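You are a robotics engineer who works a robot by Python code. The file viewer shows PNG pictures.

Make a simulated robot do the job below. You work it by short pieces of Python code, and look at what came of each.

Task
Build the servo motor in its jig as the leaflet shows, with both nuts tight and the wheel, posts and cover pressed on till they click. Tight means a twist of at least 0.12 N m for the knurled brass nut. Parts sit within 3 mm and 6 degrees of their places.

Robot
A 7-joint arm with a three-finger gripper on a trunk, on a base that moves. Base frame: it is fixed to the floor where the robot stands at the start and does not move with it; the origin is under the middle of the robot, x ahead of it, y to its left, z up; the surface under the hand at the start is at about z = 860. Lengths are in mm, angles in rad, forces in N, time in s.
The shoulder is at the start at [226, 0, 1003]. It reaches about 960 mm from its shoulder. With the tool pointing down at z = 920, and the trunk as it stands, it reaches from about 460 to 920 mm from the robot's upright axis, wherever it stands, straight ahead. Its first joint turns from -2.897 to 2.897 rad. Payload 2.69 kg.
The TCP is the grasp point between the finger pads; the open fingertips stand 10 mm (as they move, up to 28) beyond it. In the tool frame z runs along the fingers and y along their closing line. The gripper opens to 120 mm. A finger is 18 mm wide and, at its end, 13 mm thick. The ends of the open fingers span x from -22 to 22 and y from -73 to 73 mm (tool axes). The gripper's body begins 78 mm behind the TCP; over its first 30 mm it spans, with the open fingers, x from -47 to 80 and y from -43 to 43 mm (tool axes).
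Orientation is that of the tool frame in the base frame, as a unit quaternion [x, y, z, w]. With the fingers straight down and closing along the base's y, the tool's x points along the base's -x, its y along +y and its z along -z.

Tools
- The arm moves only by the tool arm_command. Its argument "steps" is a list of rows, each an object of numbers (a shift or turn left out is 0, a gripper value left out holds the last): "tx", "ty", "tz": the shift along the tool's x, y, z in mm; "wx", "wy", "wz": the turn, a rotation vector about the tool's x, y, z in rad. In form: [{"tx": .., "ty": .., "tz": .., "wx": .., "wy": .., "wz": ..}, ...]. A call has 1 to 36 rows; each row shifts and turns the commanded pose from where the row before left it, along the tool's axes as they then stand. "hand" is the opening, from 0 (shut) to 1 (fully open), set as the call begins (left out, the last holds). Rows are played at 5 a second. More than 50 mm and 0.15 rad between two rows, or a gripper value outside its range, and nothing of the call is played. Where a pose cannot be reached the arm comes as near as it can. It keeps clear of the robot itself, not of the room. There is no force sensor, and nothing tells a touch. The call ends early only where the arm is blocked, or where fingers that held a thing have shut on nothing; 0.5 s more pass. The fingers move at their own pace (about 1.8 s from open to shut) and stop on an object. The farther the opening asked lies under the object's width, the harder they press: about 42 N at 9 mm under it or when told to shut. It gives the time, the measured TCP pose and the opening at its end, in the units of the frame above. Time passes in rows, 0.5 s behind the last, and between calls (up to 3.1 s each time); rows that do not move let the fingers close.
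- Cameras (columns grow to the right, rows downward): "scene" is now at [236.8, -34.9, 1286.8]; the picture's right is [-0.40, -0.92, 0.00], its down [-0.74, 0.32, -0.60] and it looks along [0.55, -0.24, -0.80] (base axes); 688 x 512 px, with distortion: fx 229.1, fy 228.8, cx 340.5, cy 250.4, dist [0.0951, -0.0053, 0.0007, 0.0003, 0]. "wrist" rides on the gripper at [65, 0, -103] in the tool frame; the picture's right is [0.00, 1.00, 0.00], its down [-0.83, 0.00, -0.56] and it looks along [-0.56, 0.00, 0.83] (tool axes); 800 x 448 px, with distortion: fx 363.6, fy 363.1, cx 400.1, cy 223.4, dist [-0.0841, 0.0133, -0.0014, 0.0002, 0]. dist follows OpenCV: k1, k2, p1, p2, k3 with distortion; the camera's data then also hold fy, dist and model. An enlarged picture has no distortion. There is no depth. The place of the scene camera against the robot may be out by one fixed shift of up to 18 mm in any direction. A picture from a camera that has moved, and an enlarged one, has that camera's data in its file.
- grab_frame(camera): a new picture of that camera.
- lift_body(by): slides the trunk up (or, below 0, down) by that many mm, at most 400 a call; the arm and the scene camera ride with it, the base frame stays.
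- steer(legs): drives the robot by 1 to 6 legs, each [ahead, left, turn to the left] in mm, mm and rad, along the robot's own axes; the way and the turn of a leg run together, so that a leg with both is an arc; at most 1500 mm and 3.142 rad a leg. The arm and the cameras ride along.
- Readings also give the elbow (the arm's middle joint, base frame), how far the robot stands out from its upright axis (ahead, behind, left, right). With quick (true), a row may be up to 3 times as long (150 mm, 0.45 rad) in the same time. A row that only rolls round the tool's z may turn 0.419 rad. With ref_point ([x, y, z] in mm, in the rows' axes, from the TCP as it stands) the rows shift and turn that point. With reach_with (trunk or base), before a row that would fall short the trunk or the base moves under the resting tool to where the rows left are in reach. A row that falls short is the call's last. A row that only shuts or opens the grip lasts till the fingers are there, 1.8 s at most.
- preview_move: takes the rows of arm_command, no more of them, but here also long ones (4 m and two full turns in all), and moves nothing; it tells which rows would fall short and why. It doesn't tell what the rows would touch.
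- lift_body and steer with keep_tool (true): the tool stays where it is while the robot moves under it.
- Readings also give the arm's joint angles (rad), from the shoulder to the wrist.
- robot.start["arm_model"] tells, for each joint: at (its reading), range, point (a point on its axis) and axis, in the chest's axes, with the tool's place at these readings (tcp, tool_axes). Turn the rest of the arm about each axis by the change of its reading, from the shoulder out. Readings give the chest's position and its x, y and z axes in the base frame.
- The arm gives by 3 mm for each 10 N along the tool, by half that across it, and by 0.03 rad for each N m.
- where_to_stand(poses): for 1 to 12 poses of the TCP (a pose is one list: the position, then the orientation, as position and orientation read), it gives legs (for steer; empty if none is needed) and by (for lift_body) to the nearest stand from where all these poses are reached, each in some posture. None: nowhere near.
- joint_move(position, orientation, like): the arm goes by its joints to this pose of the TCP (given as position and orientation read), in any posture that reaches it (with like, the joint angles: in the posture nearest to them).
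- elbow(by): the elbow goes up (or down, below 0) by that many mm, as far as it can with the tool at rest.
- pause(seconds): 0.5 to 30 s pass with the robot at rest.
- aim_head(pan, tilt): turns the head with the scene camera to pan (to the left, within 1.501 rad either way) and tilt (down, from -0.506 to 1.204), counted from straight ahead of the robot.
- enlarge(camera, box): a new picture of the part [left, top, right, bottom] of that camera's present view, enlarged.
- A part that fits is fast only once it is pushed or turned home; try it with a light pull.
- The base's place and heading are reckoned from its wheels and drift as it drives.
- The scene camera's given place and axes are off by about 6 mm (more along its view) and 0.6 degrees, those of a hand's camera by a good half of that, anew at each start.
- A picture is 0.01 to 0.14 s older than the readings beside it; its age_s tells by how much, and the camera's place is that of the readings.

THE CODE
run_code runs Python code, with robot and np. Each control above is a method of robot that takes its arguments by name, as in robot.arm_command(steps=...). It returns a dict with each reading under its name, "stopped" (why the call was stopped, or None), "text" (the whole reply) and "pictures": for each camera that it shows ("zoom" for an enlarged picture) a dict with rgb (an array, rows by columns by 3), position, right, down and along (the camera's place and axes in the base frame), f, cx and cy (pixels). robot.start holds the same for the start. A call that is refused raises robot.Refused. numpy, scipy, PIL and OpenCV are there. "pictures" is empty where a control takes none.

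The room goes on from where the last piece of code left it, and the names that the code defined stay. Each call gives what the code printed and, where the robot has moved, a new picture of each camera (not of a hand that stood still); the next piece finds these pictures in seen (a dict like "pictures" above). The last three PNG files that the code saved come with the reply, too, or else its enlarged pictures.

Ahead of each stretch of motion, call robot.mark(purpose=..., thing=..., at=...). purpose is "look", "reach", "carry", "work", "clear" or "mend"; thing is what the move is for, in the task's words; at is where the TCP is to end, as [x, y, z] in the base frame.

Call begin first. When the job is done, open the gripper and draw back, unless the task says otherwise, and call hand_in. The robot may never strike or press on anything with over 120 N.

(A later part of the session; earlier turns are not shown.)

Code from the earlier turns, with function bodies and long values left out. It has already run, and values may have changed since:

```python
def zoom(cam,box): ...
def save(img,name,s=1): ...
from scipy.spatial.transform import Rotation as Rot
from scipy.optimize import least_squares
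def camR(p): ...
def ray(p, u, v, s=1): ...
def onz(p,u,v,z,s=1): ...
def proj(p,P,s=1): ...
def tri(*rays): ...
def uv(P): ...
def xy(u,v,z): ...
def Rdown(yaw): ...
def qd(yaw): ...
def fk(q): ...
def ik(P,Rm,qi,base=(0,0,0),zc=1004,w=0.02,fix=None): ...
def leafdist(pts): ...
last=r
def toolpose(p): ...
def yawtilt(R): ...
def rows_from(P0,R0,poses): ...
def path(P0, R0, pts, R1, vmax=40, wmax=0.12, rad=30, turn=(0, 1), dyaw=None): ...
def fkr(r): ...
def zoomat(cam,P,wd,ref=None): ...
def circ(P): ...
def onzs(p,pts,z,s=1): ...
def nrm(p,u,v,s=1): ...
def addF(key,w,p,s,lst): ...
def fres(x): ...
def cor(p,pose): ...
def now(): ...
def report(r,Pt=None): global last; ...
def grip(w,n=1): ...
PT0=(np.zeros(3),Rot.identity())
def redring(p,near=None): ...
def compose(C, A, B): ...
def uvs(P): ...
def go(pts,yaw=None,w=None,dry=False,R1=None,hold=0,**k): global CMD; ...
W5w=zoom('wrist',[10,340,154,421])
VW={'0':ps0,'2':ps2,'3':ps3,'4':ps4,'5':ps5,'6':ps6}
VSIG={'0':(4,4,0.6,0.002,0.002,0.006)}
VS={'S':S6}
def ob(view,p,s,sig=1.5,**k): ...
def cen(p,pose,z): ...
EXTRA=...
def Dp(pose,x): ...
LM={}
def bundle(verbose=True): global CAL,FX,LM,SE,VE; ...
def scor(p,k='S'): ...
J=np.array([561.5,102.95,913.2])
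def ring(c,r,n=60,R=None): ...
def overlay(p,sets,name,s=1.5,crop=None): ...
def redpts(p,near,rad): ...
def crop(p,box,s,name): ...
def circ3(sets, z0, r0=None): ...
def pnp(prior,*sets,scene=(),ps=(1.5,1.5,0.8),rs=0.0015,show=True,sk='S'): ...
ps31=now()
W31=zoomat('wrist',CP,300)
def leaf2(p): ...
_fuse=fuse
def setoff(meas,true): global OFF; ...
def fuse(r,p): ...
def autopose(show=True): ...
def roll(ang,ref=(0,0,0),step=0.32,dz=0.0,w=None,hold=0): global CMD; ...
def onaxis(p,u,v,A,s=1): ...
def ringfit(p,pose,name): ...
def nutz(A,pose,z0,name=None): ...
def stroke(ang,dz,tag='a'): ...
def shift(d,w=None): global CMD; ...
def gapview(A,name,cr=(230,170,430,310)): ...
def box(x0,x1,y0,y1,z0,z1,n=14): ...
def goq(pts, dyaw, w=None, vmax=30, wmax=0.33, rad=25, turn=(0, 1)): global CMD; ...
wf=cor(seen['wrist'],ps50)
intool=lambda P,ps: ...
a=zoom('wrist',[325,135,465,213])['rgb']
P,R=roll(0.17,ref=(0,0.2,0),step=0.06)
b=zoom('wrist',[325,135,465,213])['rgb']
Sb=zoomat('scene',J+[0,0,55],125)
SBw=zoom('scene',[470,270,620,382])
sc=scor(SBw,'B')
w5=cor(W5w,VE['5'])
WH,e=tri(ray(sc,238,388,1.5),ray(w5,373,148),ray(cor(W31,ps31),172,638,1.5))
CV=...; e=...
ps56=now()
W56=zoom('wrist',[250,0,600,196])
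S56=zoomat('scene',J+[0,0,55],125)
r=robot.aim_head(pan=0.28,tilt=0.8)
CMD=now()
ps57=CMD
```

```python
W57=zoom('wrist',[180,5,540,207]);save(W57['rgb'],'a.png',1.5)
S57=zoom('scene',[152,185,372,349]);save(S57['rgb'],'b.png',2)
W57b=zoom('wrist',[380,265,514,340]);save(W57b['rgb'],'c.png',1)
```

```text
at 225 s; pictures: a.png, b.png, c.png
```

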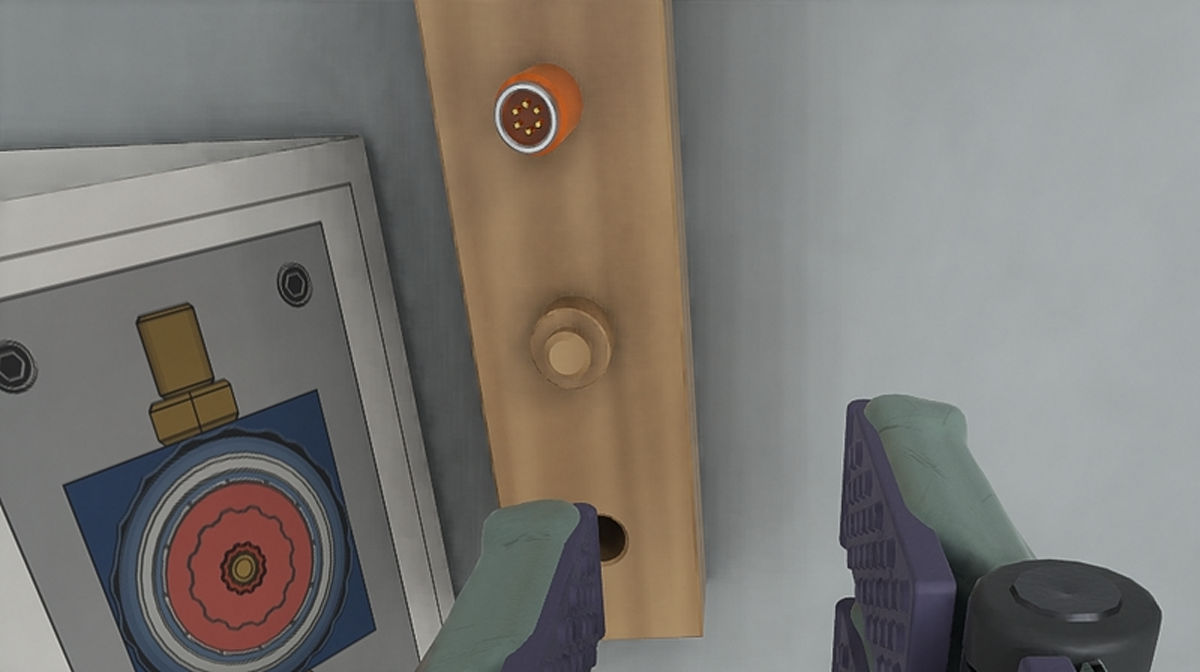

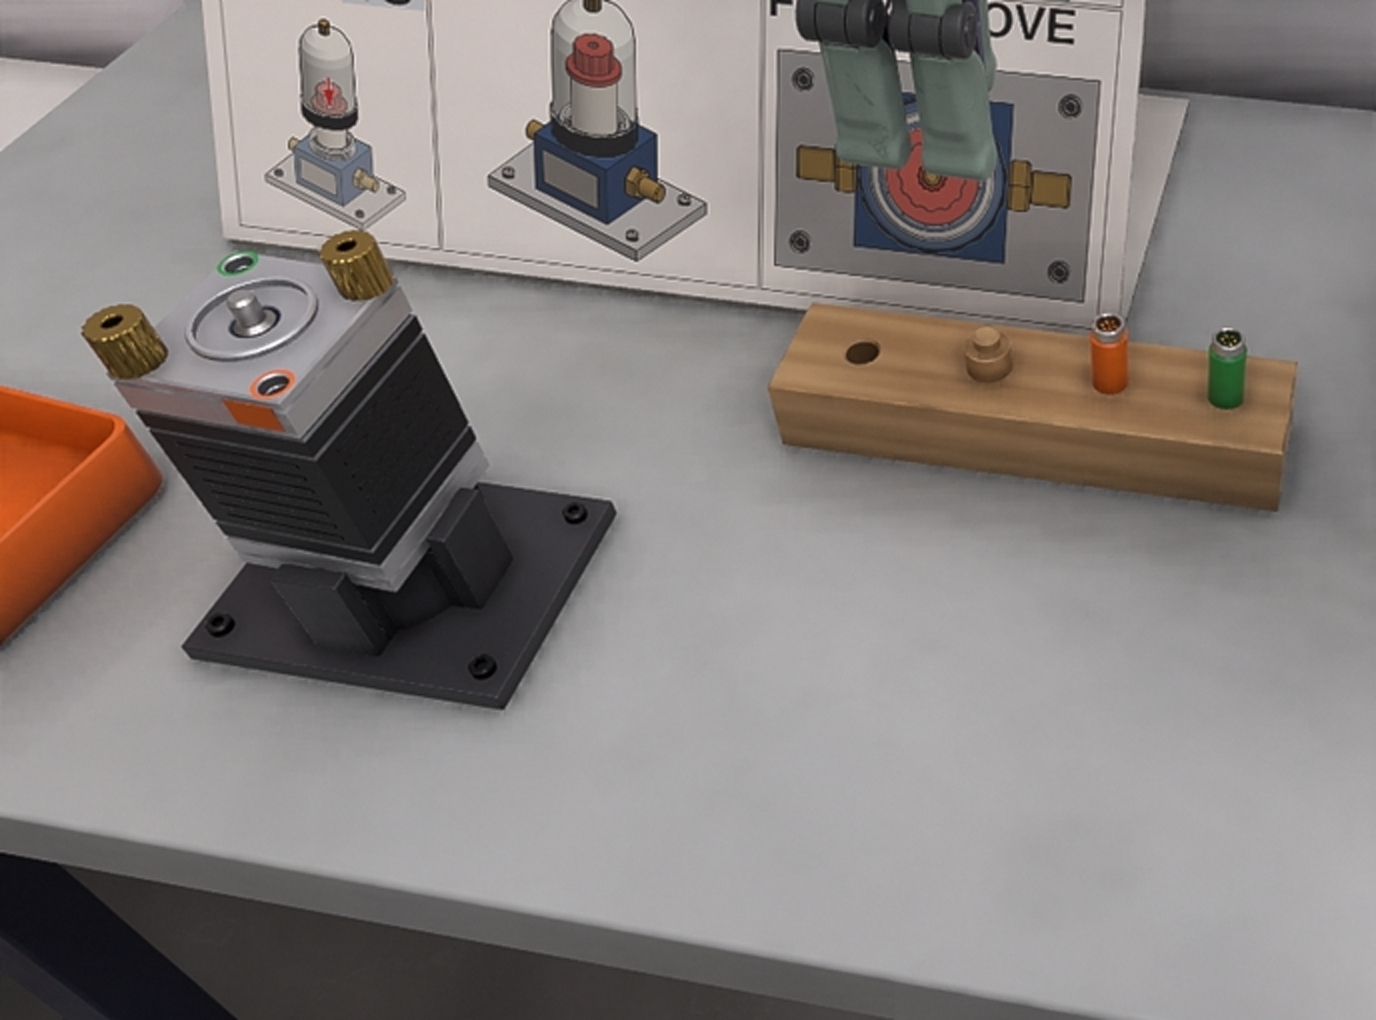

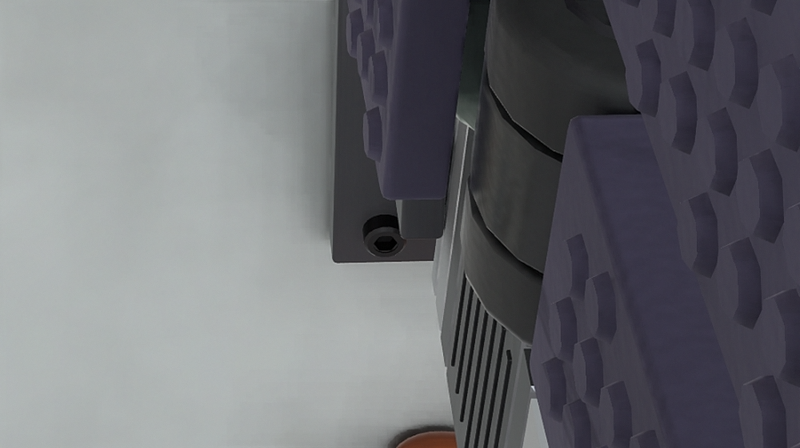

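```python
VW['57']=ps57;VSIG['57']=(6,6,0.6,0.0015,0.0015,0.02);VS['C']=S57;VW['56']=ps56;VSIG['56']=(1.5,1.5,.6,.0015,.0015,.003)
ob('57',W57,1.5,orange=(526,118),peg=(569,357),kNL=(702,637));ob('57',W57b,1,bFL=(385,242))
ob('C',S57,2,orange=(1108,324),green=(1229,338),peg=(987,336),kNL=(768,386),kFL=(811,304),kNR=(1284,452),bNL=(218,622),bNR=(481,663),bFR=(574,510),nO=(272,384),nG=(237,264),nN=(111,321),nF=(346,246),rot5=(242,299))
ob('56',W56,1.5,nO=(632,176),nG=(211,360),nN=(501,514),rot5=(414,286))
ob('B',S56,1.5,2.0,nO=(486,368),nG=(390,202),nN=(224,309),nF=(564,156),rot5=(414,249),bNL=(412,724),bNR=(826,720),bFR=(916,488))
EXTRA.append(lambda L:[(L['nO'][2]-L['mO'][2])/0.1,(L['nG'][2]-L['mG'][2])/0.1,(L['nG'][2]-L['nO'][2])/0.1,(L['nN'][2]-L['nF'][2])/0.1,(L['rot5'][2]-L['rot3'][2])/0.1,(np.linalg.norm(L['nO']-L['nG'])-np.linalg.norm(L['cO']-L['cG']))/0.05])
bundle(False);L=LM;print({k:L[k] for k in('nO','nG','nN','nF','rot5','orange','green')})
setoff(_fuse(last,robot.grab_frame(camera='wrist')['pictures']['wrist']),VE['57']);CMD=now()
LM['mO']=L['nO'].copy();LM['mG']=L['nG'].copy();YM=np.arctan2(*(L['nG']-L['nO'])[[1,0]])-np.pi/4;print('motor yaw',YM,'centre',(L['nO']+L['nG'])/2)
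WH=np.array([274.8,-392.8,872.])
goq([xy(430,-170,1030),[WH[0],WH[1],960],[WH[0],WH[1],914]],2.1,wmax=0.146,vmax=38,rad=50,turn=(0,0.93))
ps58=now();W58=zoom('wrist',[290,90,500,208]);save(W58['rgb'],'a.png',1.5)
S58=zoomat('scene',WH+[0,0,10],130);save(S58['rgb'],'b.png',1.5)
```

```text
cal [-0.136  2.182  0.891] [-0.525  1.375 -1.332] [27.912 46.535  8.814 13.129  0.264  1.687]

big [('S', 'fFL', array([-0.5, -2.3]))]
{'nO': array([530.844,  92.174, 988.99 ]), 'nG': array([591.633, 113.471, 989.001]), 'nN': array([ 550.245,  132.554, 1004.897]), 'nF': array([ 571.099,   71.916, 1004.898]), 'rot5': array([560.255, 102.351, 999.407]), 'orange': array([ 572.738, -162.684,  923.334]), 'green': array([ 554.993, -203.831,  923.368])}
OFF -0.011976791941047393 [-2.144 -7.681  0.16 ]
motor yaw -0.4484098528365351 centre [561.239 102.823 988.996]
18 rows
# 120 t 229.6 stopped None | P [ 274.58 -391.47  912.03] uv [ 407.4 -250.4  912. ] yaw/tilt [-3.054  0.004  0.008] grip 30.1 | err [-0.22  1.33 -1.97]
   fk [ 281.3  -387.92  910.89] [-3.043  0.002  0.008] read-fk [-1.9  0.4  2. ] cam-fk [-1.7  1.9  1.4] q [1.862, 1.778, -1.187, 2.346, -1.145, 1.686, -0.044] trunk 32.0
at 230 s; pictures: scene, wrist, a.png, b.png
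```

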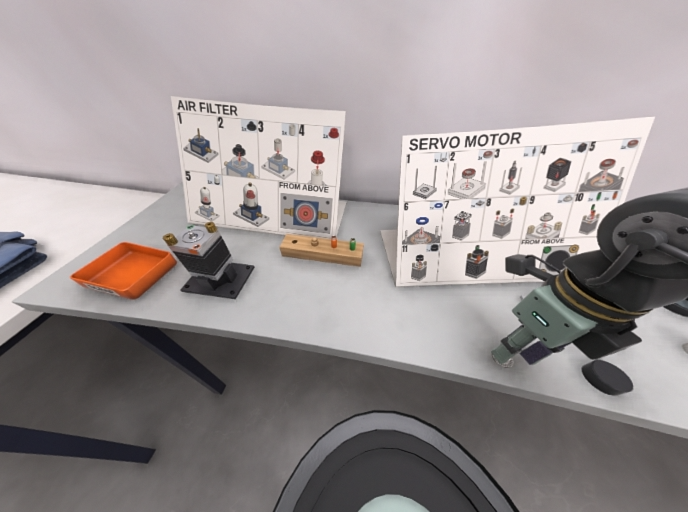

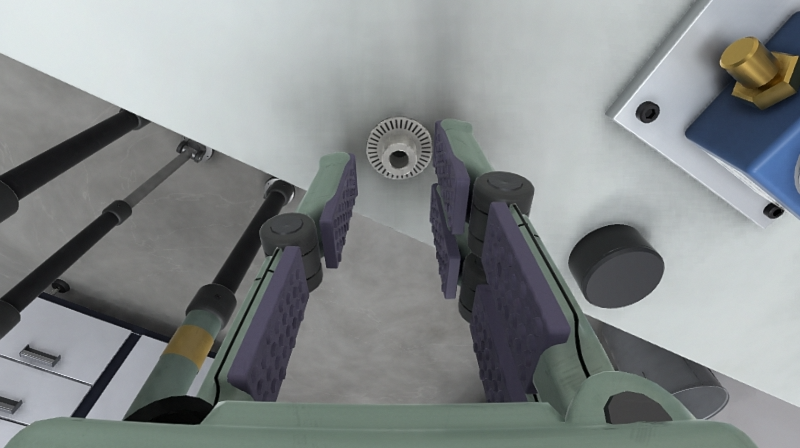

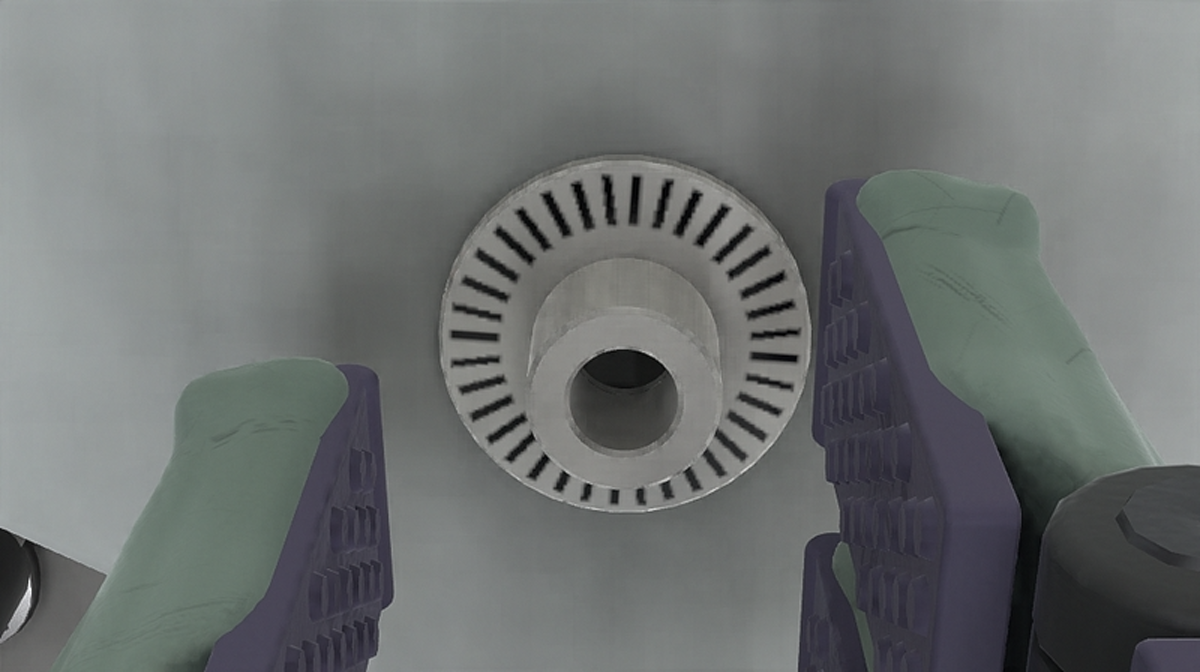

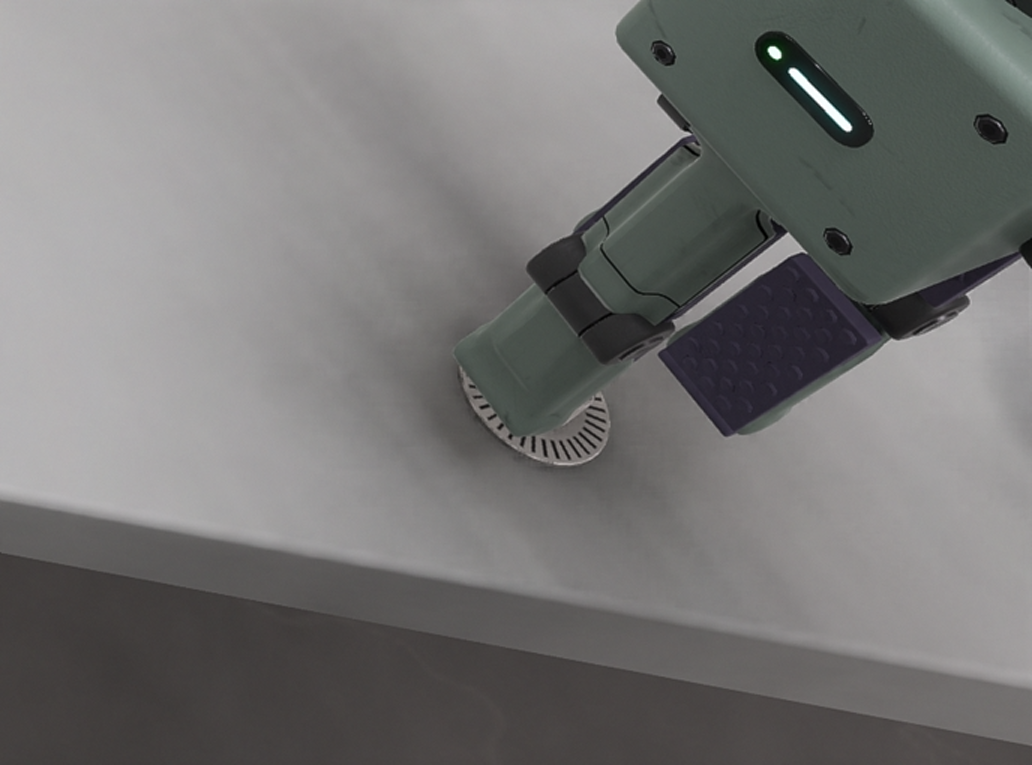

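```python
print(now(), CMD)
```

```text
(array([ 274.576, -391.473,  912.034]), Rotation.from_matrix(array([[ 0.996,  0.088,  0.004],
                            [ 0.088, -0.996,  0.008],
                            [ 0.004, -0.007, -1.   ]]))) (array([ 274.8, -392.8,  914. ]), Rotation.from_matrix(array([[ 0.996,  0.085,  0.003],
                            [ 0.085, -0.996,  0.006],
                            [ 0.003, -0.005, -1.   ]])))
at 230 s; pictures: none, as the robot has not moved
```

```python
ps=now()
w=robot.grab_frame(camera='wrist')['pictures']['wrist']
save(w['rgb'],'w.png',1.5)
sc=robot.grab_frame(camera='scene')['pictures']['scene']
save(sc['rgb'],'s.png',1.5)
c=cor(W58,ps)
print(onz(c,625,402,872,1.5), circ(onzs(c,[(441,332),(811,335),(625,159),(628,513)],861.5,1.5)))
save(W58['rgb'],'z.png',1.5)
```

```text
[ 276.252 -393.04   872.   ] (array([ 276.498, -392.997,   14.848]), np.float64(0.08486285624431744))
at 230 s; pictures: w.png, s.png, z.png
```

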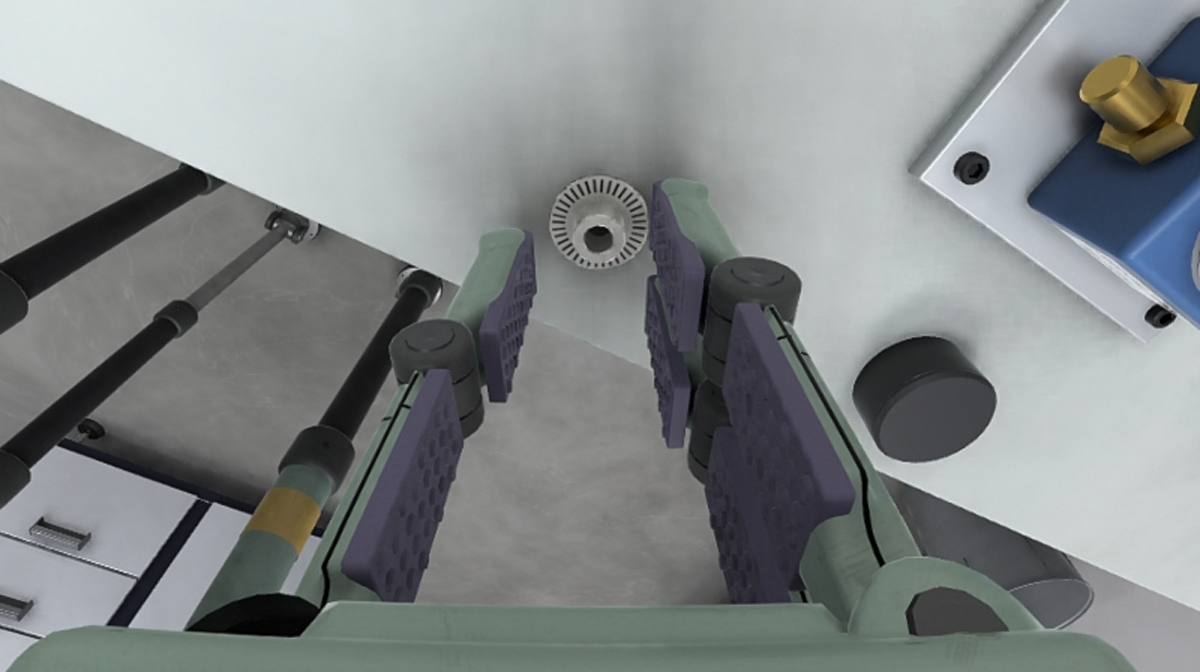

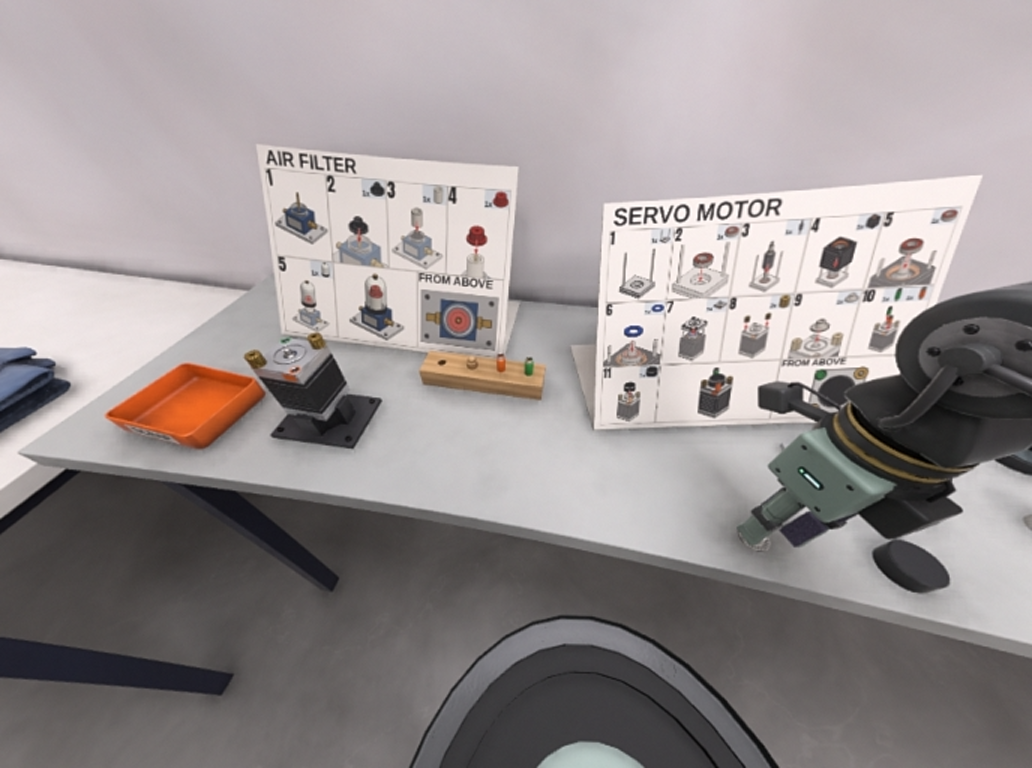

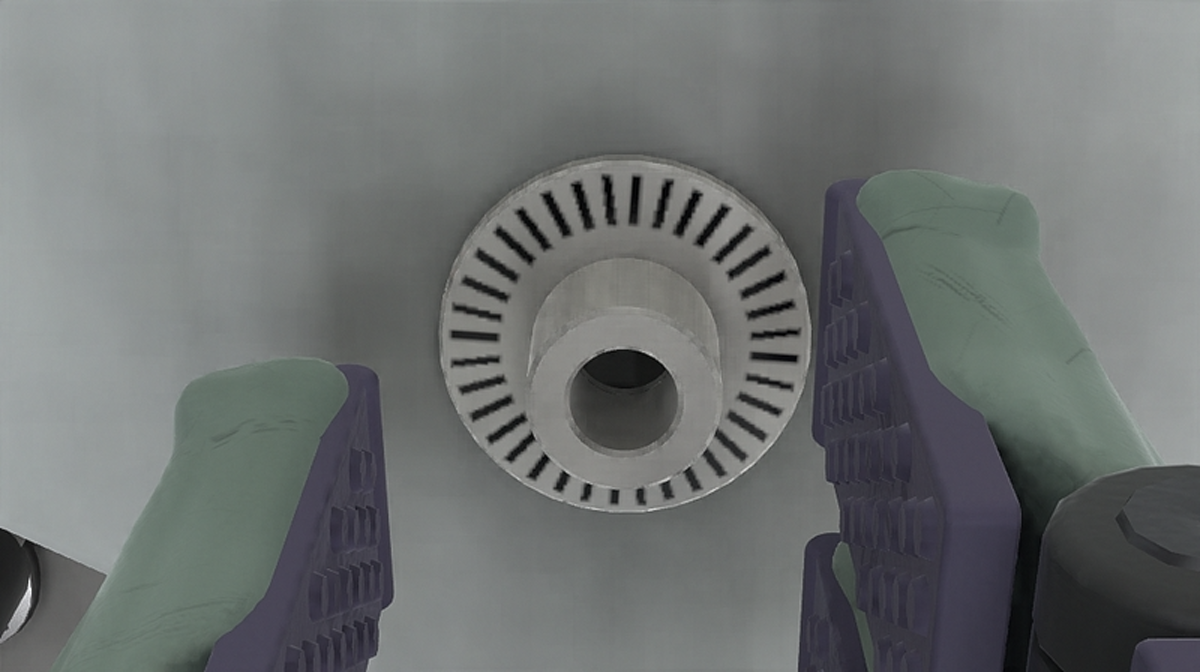

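```python
z1=zoom('scene',[515,185,615,260]);save(z1['rgb'],'a.png',1.5)
z2=zoom('scene',[395,230,505,290]);save(z2['rgb'],'b.png',1.5)
C58=zoom('wrist',[530,215,700,315]);save(C58['rgb'],'c.png',1.5)
print(onaxis(c,625,402,np.array([276.5,-393.0,0]),1.5), onaxis(c,625,258,np.array([276.5+7.5,-393.0+0.66,0]),1.5))
```

```text
(np.float64(872.57), np.float64(0.02)) (np.float64(862.43), np.float64(0.07))
at 230 s; pictures: a.png, b.png, c.png
```

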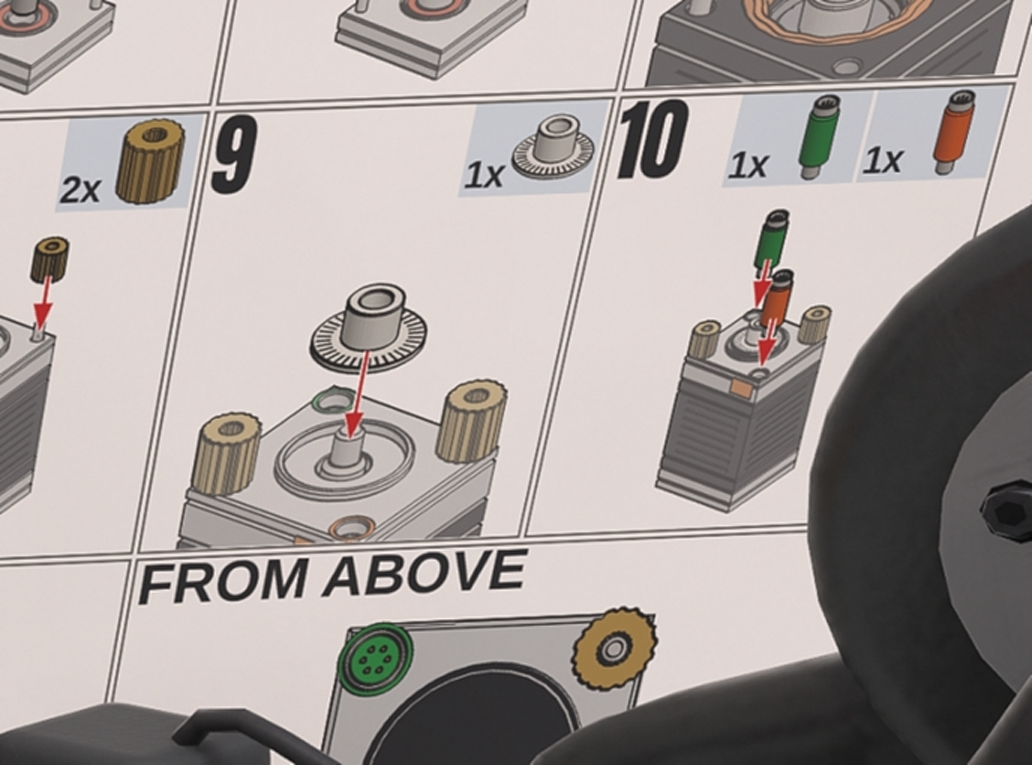

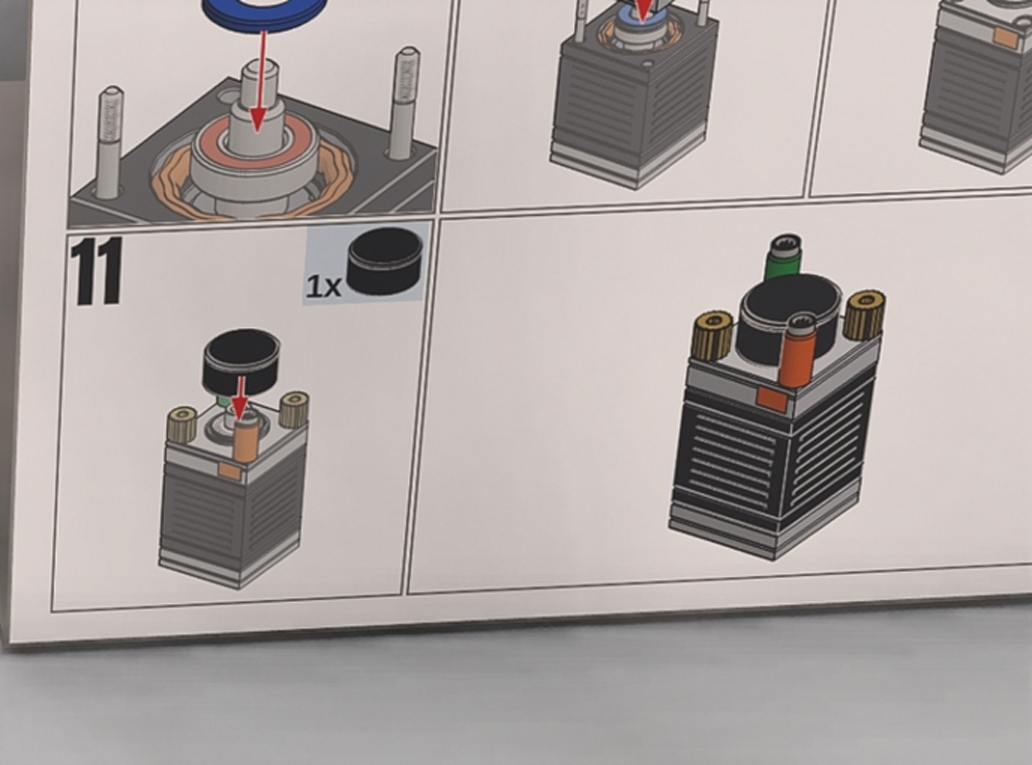

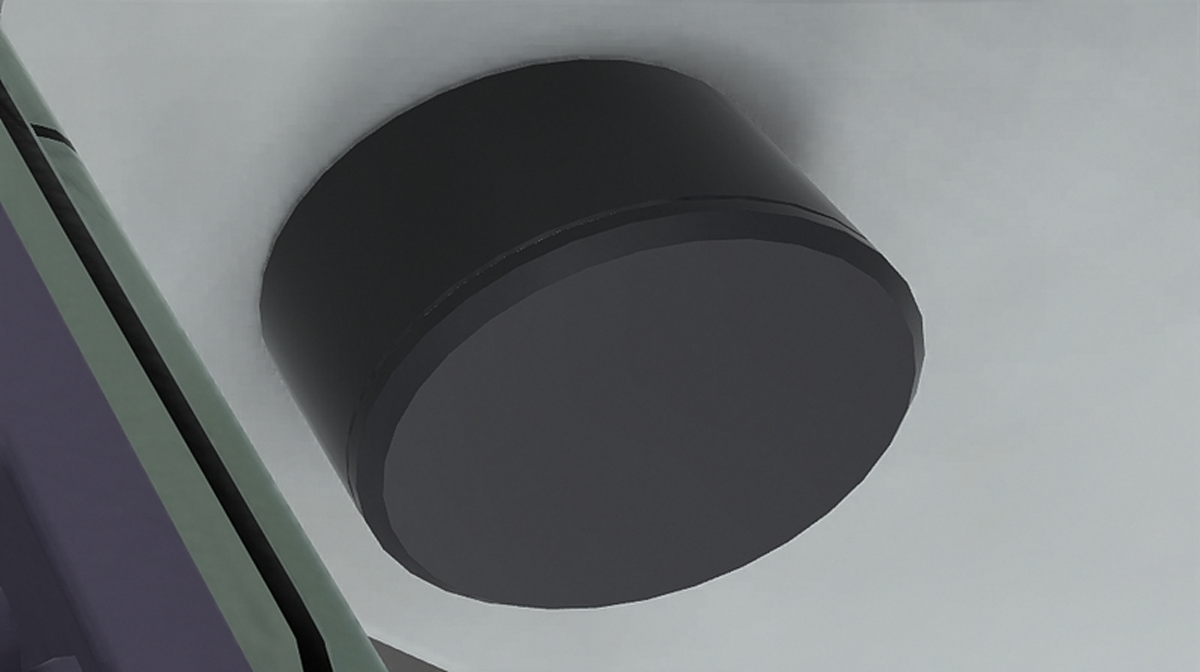

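```python
cc=cor(C58,ps)
bot=[(262,290),(290,215),(350,152),(440,95),(520,67),(600,58),(680,70)]
top=[(385,480),(420,385),(500,315),(620,258),(740,239),(840,260),(900,310),(915,370),(863,480),(750,565),(600,607),(490,601),(420,570)]
print(circ(onzs(cc,bot,860,1.5)))
for z in (876,878,880,882): print(z,circ(onzs(cc,top,z,1.5)))
L['wheel']=np.array([276.5,-393.0,872.3])
robot.mark(purpose='reach',thing='encoder wheel',at=[276.5,-393.0,889.5])
go([[276.6,-394.0,905],[276.7,-394.0,891.0]],R1=Rdown(-3.056),vmax=8,rad=4)
ps=now();W59=zoomat('wrist',L['wheel'],210,cor(robot.grab_frame(camera='wrist')['pictures']['wrist'],ps));save(W59['rgb'],'z.png',1.5)
S59=zoom('scene',[470,325,540,377]);save(S59['rgb'],'s.png',1.2)
```

```text
(array([ 225.274, -513.211,   21.236]), np.float64(0.03943279606387762))
876 (array([ 220.623, -517.995,   20.319]), np.float64(0.08059806742408426))
878 (array([ 222.333, -516.127,   20.026]), np.float64(0.07969830005347234))
880 (array([ 224.044, -514.259,   19.733]), np.float64(0.0787923017650094))
882 (array([ 225.754, -512.391,   19.439]), np.float64(0.07787989709510157))
# 121 t 230.6 stopped None | P [ 277.39 -393.22  890.29] uv [ 410.6 -250.9  890.3] yaw/tilt [-3.055  0.004  0.008] grip 30.1 | err [ 0.69  0.78 -0.71]
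   fk [ 283.64 -388.93  889.23] [-3.045  0.003  0.009] read-fk [-1.1  0.2  2.3] cam-fk [-1.   0.   0.9] q [1.857, 1.756, -1.244, 2.367, -1.199, 1.656, -0.035] trunk 32.0
at 231 s; pictures: scene, wrist, z.png, s.png
```

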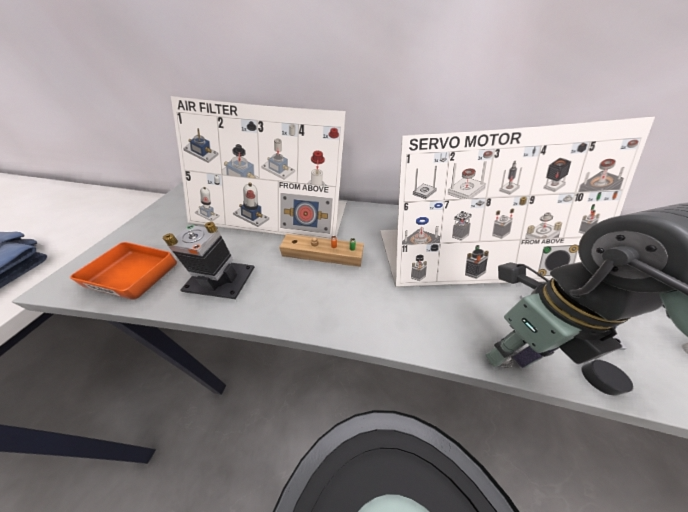

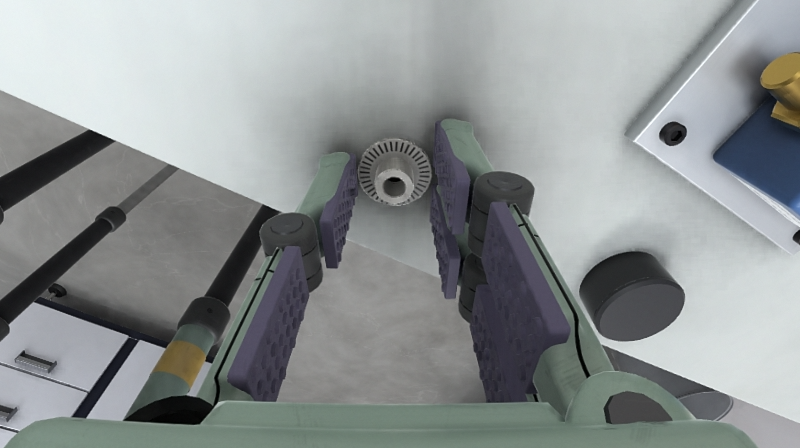

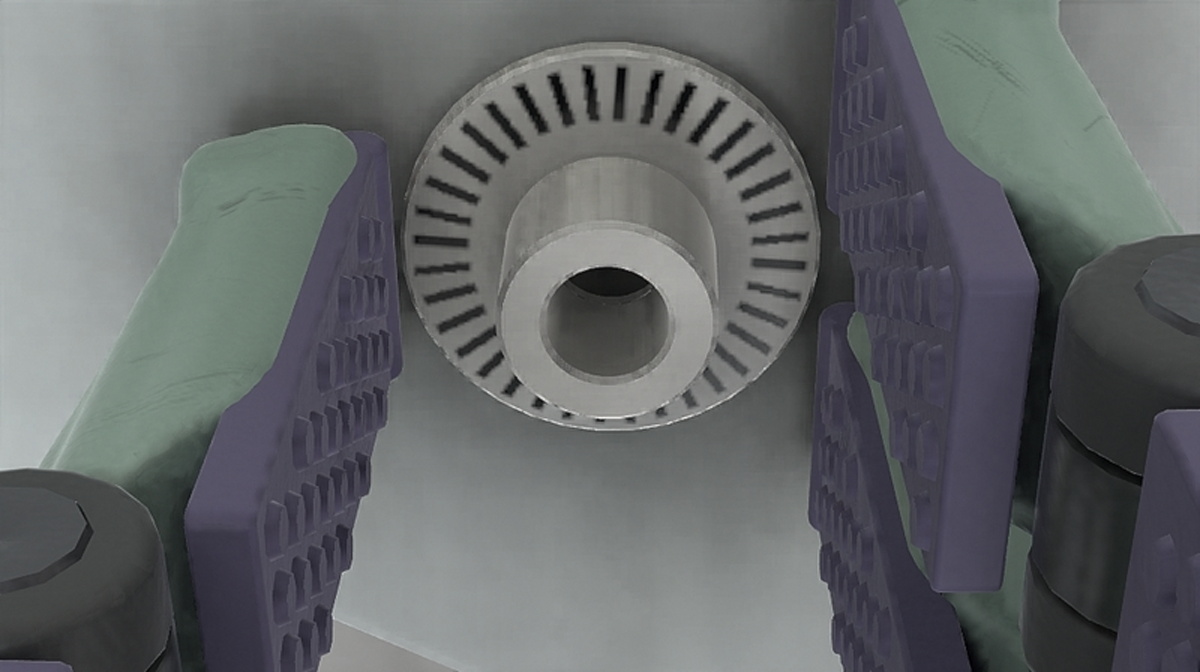

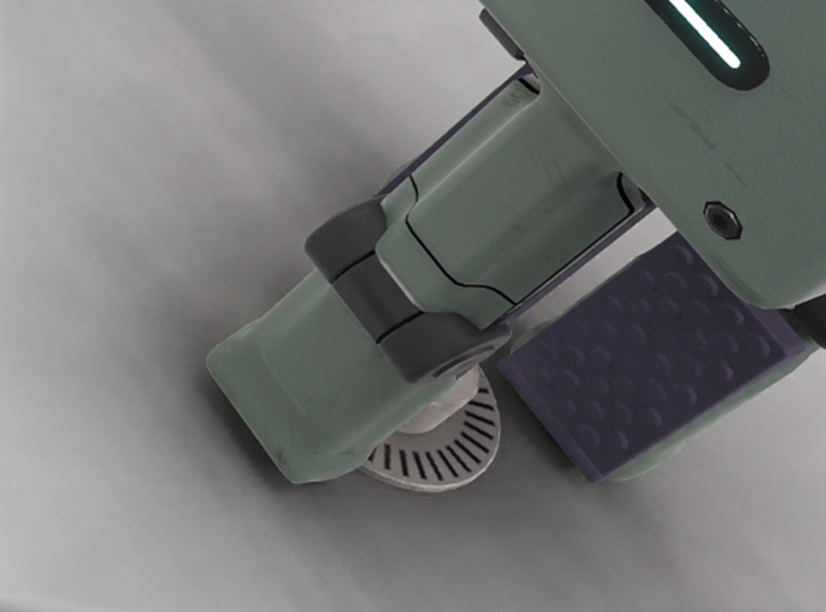

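```python
ps59=ps;c9=cor(W59,ps59);c8=cor(W58,ps58)
print(tri(ray(c8,625,402,1.5),ray(c9,608,325,1.5)))
d9=[(406,240),(819,243),(612,50),(612,431)];d8=[(441,332),(811,335),(625,159),(628,513)]
print(circ3([(c8,1.5,d8),(c9,1.5,d9)],861.5))
t9=cor(W59,PT0)
for z in (27,28,29,30,31): print(z,circ(onzs(t9,d9,z,1.5))[0].round(2))
for z in (17,18,19,20): print(z,circ(onzs(t9,[(501,323),(714,325),(608,228),(607,417)],z,1.5))[0].round(2))
# fingertip corners of the single finger
print(onz(t9,388,135,27.4,1.5),onz(t9,402,375,27.4,1.5),onz(t9,820,305,27.4,1.5))
```

```text
(array([ 270.524, -393.46 ,  859.011]), [0.03, 0.03])
(array([ 270.41, -393.5 ,  846.57,   16.3 ]), np.float64(0.21))
27 [ 1.05  0.34 14.45]
28 [ 0.55  0.33 14.57]
29 [ 0.06  0.31 14.68]
30 [-0.43  0.3  14.79]
31 [-0.93  0.29 14.9 ]
17 [0.66 0.12 6.99]
18 [0.12 0.11 7.05]
19 [-0.42  0.09  7.11]
20 [-0.96  0.07  7.17]
[  9.507 -14.734  27.4  ] [ -9.047 -14.967  27.4  ] [-3.304 15.008 27.4  ]
at 231 s; pictures: none, as the robot has not moved
```

```python
s9=scor(S59,'C');P,R=ps59
cn=np.array([[-21.6,15.0,27.2],[-3.4,15.0,27.2]]);Xw=P+R.apply(cn)
print(proj(s9,Xw,1.2))
obs=[(596,482),(499,364)]
# shift scene cam so that corners match
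def f(x):
    q=dict(s9);q['position']=s9['position']+x;return np.r_[(proj(q,Xw,1.2)-obs).ravel(),x*0.3]
x=least_squares(f,np.zeros(3)).x;print(x,f(x));s9['position']=s9['position']+x
ds=[(500,420),(487,460),(450,483),(410,483),(372,470),(491,385)]
cs,e=circ3([(c9,1.5,d9),(s9,1.2,ds)],861.5);print(cs,e,R.inv().apply(cs[:3]-P))
overlay(s9,[ring(cs[:3],cs[3]),Xw],'s.png',1.2)
```

```text
[[597.631 476.457]
 [499.552 353.83 ]]
[0.03  2.434 4.476] [ 0.08   1.85  -0.115 -1.943  0.009  0.73   1.343]
[ 277.04 -393.    859.54   14.72] 0.57 [-0.465 -0.019 30.749]
at 231 s; pictures: s.png
```

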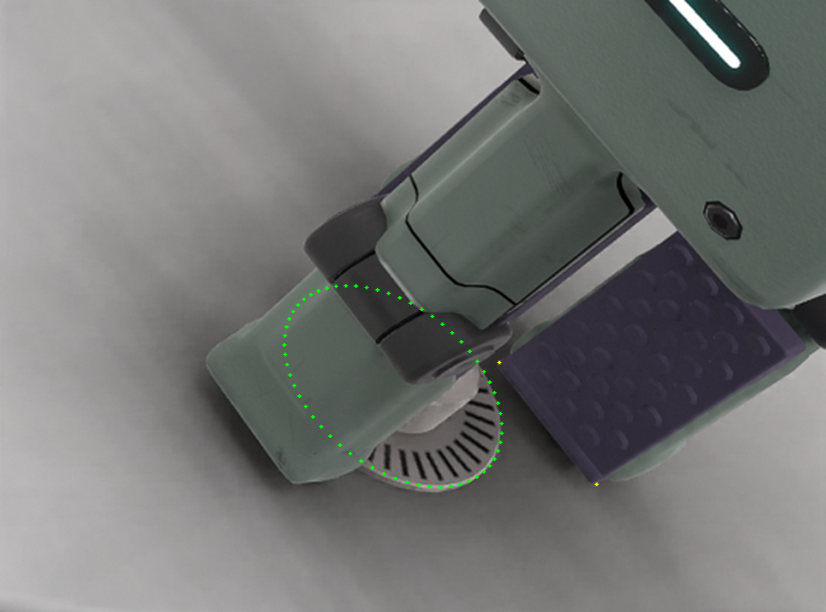

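```python
shift(np.array([-0.4,0,-2.8]))
grip(4)
ps=now();W60=zoom('wrist',[288,128,498,246]);save(W60['rgb'],'z.png',1.5)
S60=zoom('scene',[470,325,540,377]);save(S60['rgb'],'s.png',1.2)
```

```text
# 122 t 231.1 stopped None | P [ 277.65 -392.72  887.99] uv [ 410.7 -250.3  888. ] yaw/tilt [-3.056  0.004  0.007] grip 30.1 | err [ 1.35  1.28 -0.21]
   fk [ 283.84 -388.8   886.86] [-3.045  0.004  0.008] read-fk [-0.5  0.4  1.5] cam-fk [-1.4  1.   1.8] q [1.857, 1.752, -1.25, 2.37, -1.206, 1.653, -0.033] trunk 32.0
# 123 t 232.1 stopped None | P [ 276.54 -392.33  889.18] uv [ 409.5 -250.4  889.2] yaw/tilt [-3.055  0.003  0.007] grip 13.9 | err None
   fk [ 283.34 -388.32  887.74] [-3.045  0.002  0.008] read-fk [-2.3  0.5  2.5] cam-fk [-1.4  0.5  1.9] q [1.857, 1.754, -1.248, 2.37, -1.203, 1.655, -0.033] trunk 32.0
at 232 s; pictures: scene, wrist, z.png, s.png
```

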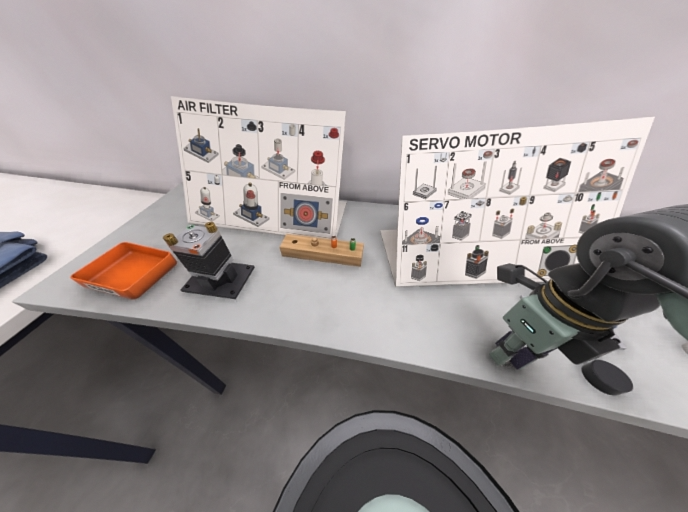

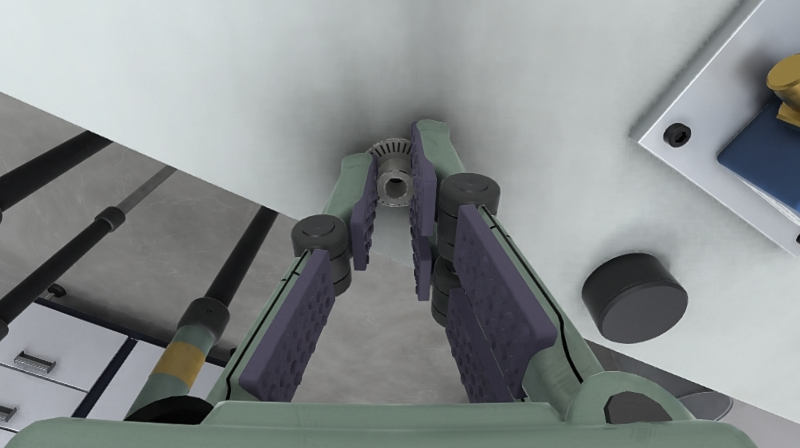

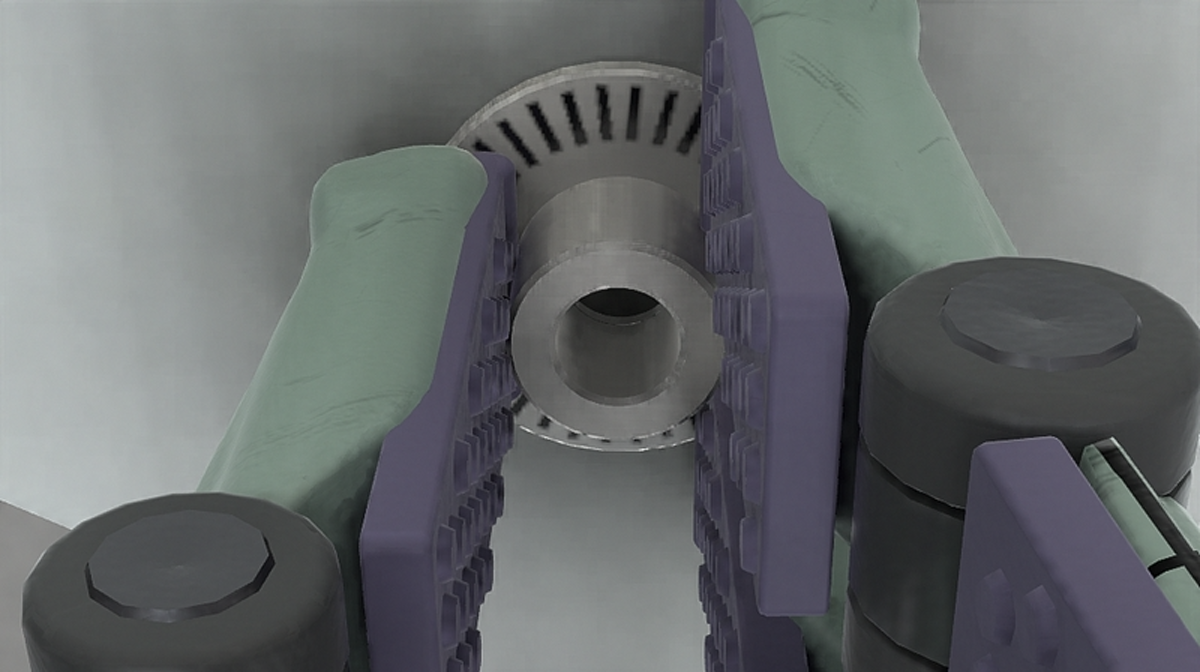

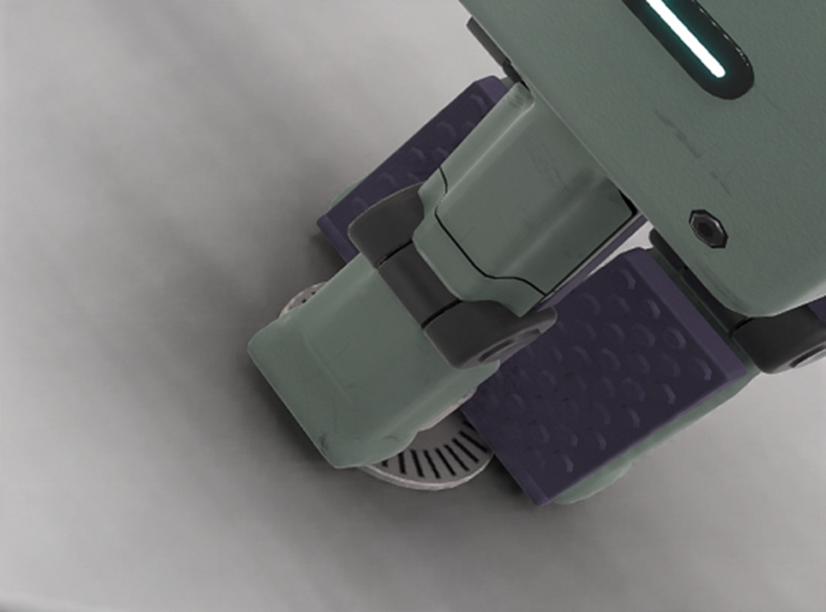

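```python
t0=cor(W60,PT0)
print([onz(t0,618,346,z,1.5).round(2) for z in (17,18,19)])
SS=zoomat('scene',L['rot5'],60,scor(robot.grab_frame(camera='scene')['pictures']['scene'],'C'))
overlay(scor(SS,'C'),[ring(L['rot5'],3.3,12),ring(L['nO'],4.5,12),ring(L['nG'],4.5,12)],'a.png',1.3)
T=np.array([560.0,102.0,1043.0])
robot.mark(purpose='carry',thing='encoder wheel',at=[560.3,102.3,1021.0])
r=goq([[282,-388,985],xy(455,0,1062),[556,90,1072],T],-1.234+3.056,vmax=36,wmax=0.14,rad=60,turn=(0.08,0.9))
if r:
    ps61=now();W61=zoom('wrist',[278,98,518,232]);save(W61['rgb'],'z.png',1.5)
    S61=zoomat('scene',L['rot5']+[0,0,5],70,scor(robot.grab_frame(camera='scene')['pictures']['scene'],'C'));save(S61['rgb'],'s.png',1.5)
```

```text
[array([ 0.18,  0.82, 17.  ]), array([-0.37,  0.81, 18.  ]), array([-0.91,  0.8 , 19.  ])]
21 rows
# 124 t 236.8 stopped None | P [ 561.55  101.04 1044.44] uv [ 475.4  315.6 1044.4] yaw/tilt [-1.237  0.     0.003] grip 13.9 | err [ 1.55 -0.96  1.44]
   fk [ 562.39  108.07 1043.12] [-1.229  0.001  0.002] read-fk [-3.2  0.3  1.9] cam-fk [-0.5  1.8  2.1] q [-0.024, 2.056, -1.269, 1.644, -1.051, 1.799, -0.604] trunk 32.0
at 237 s; pictures: scene, wrist, a.png, z.png, s.png
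```

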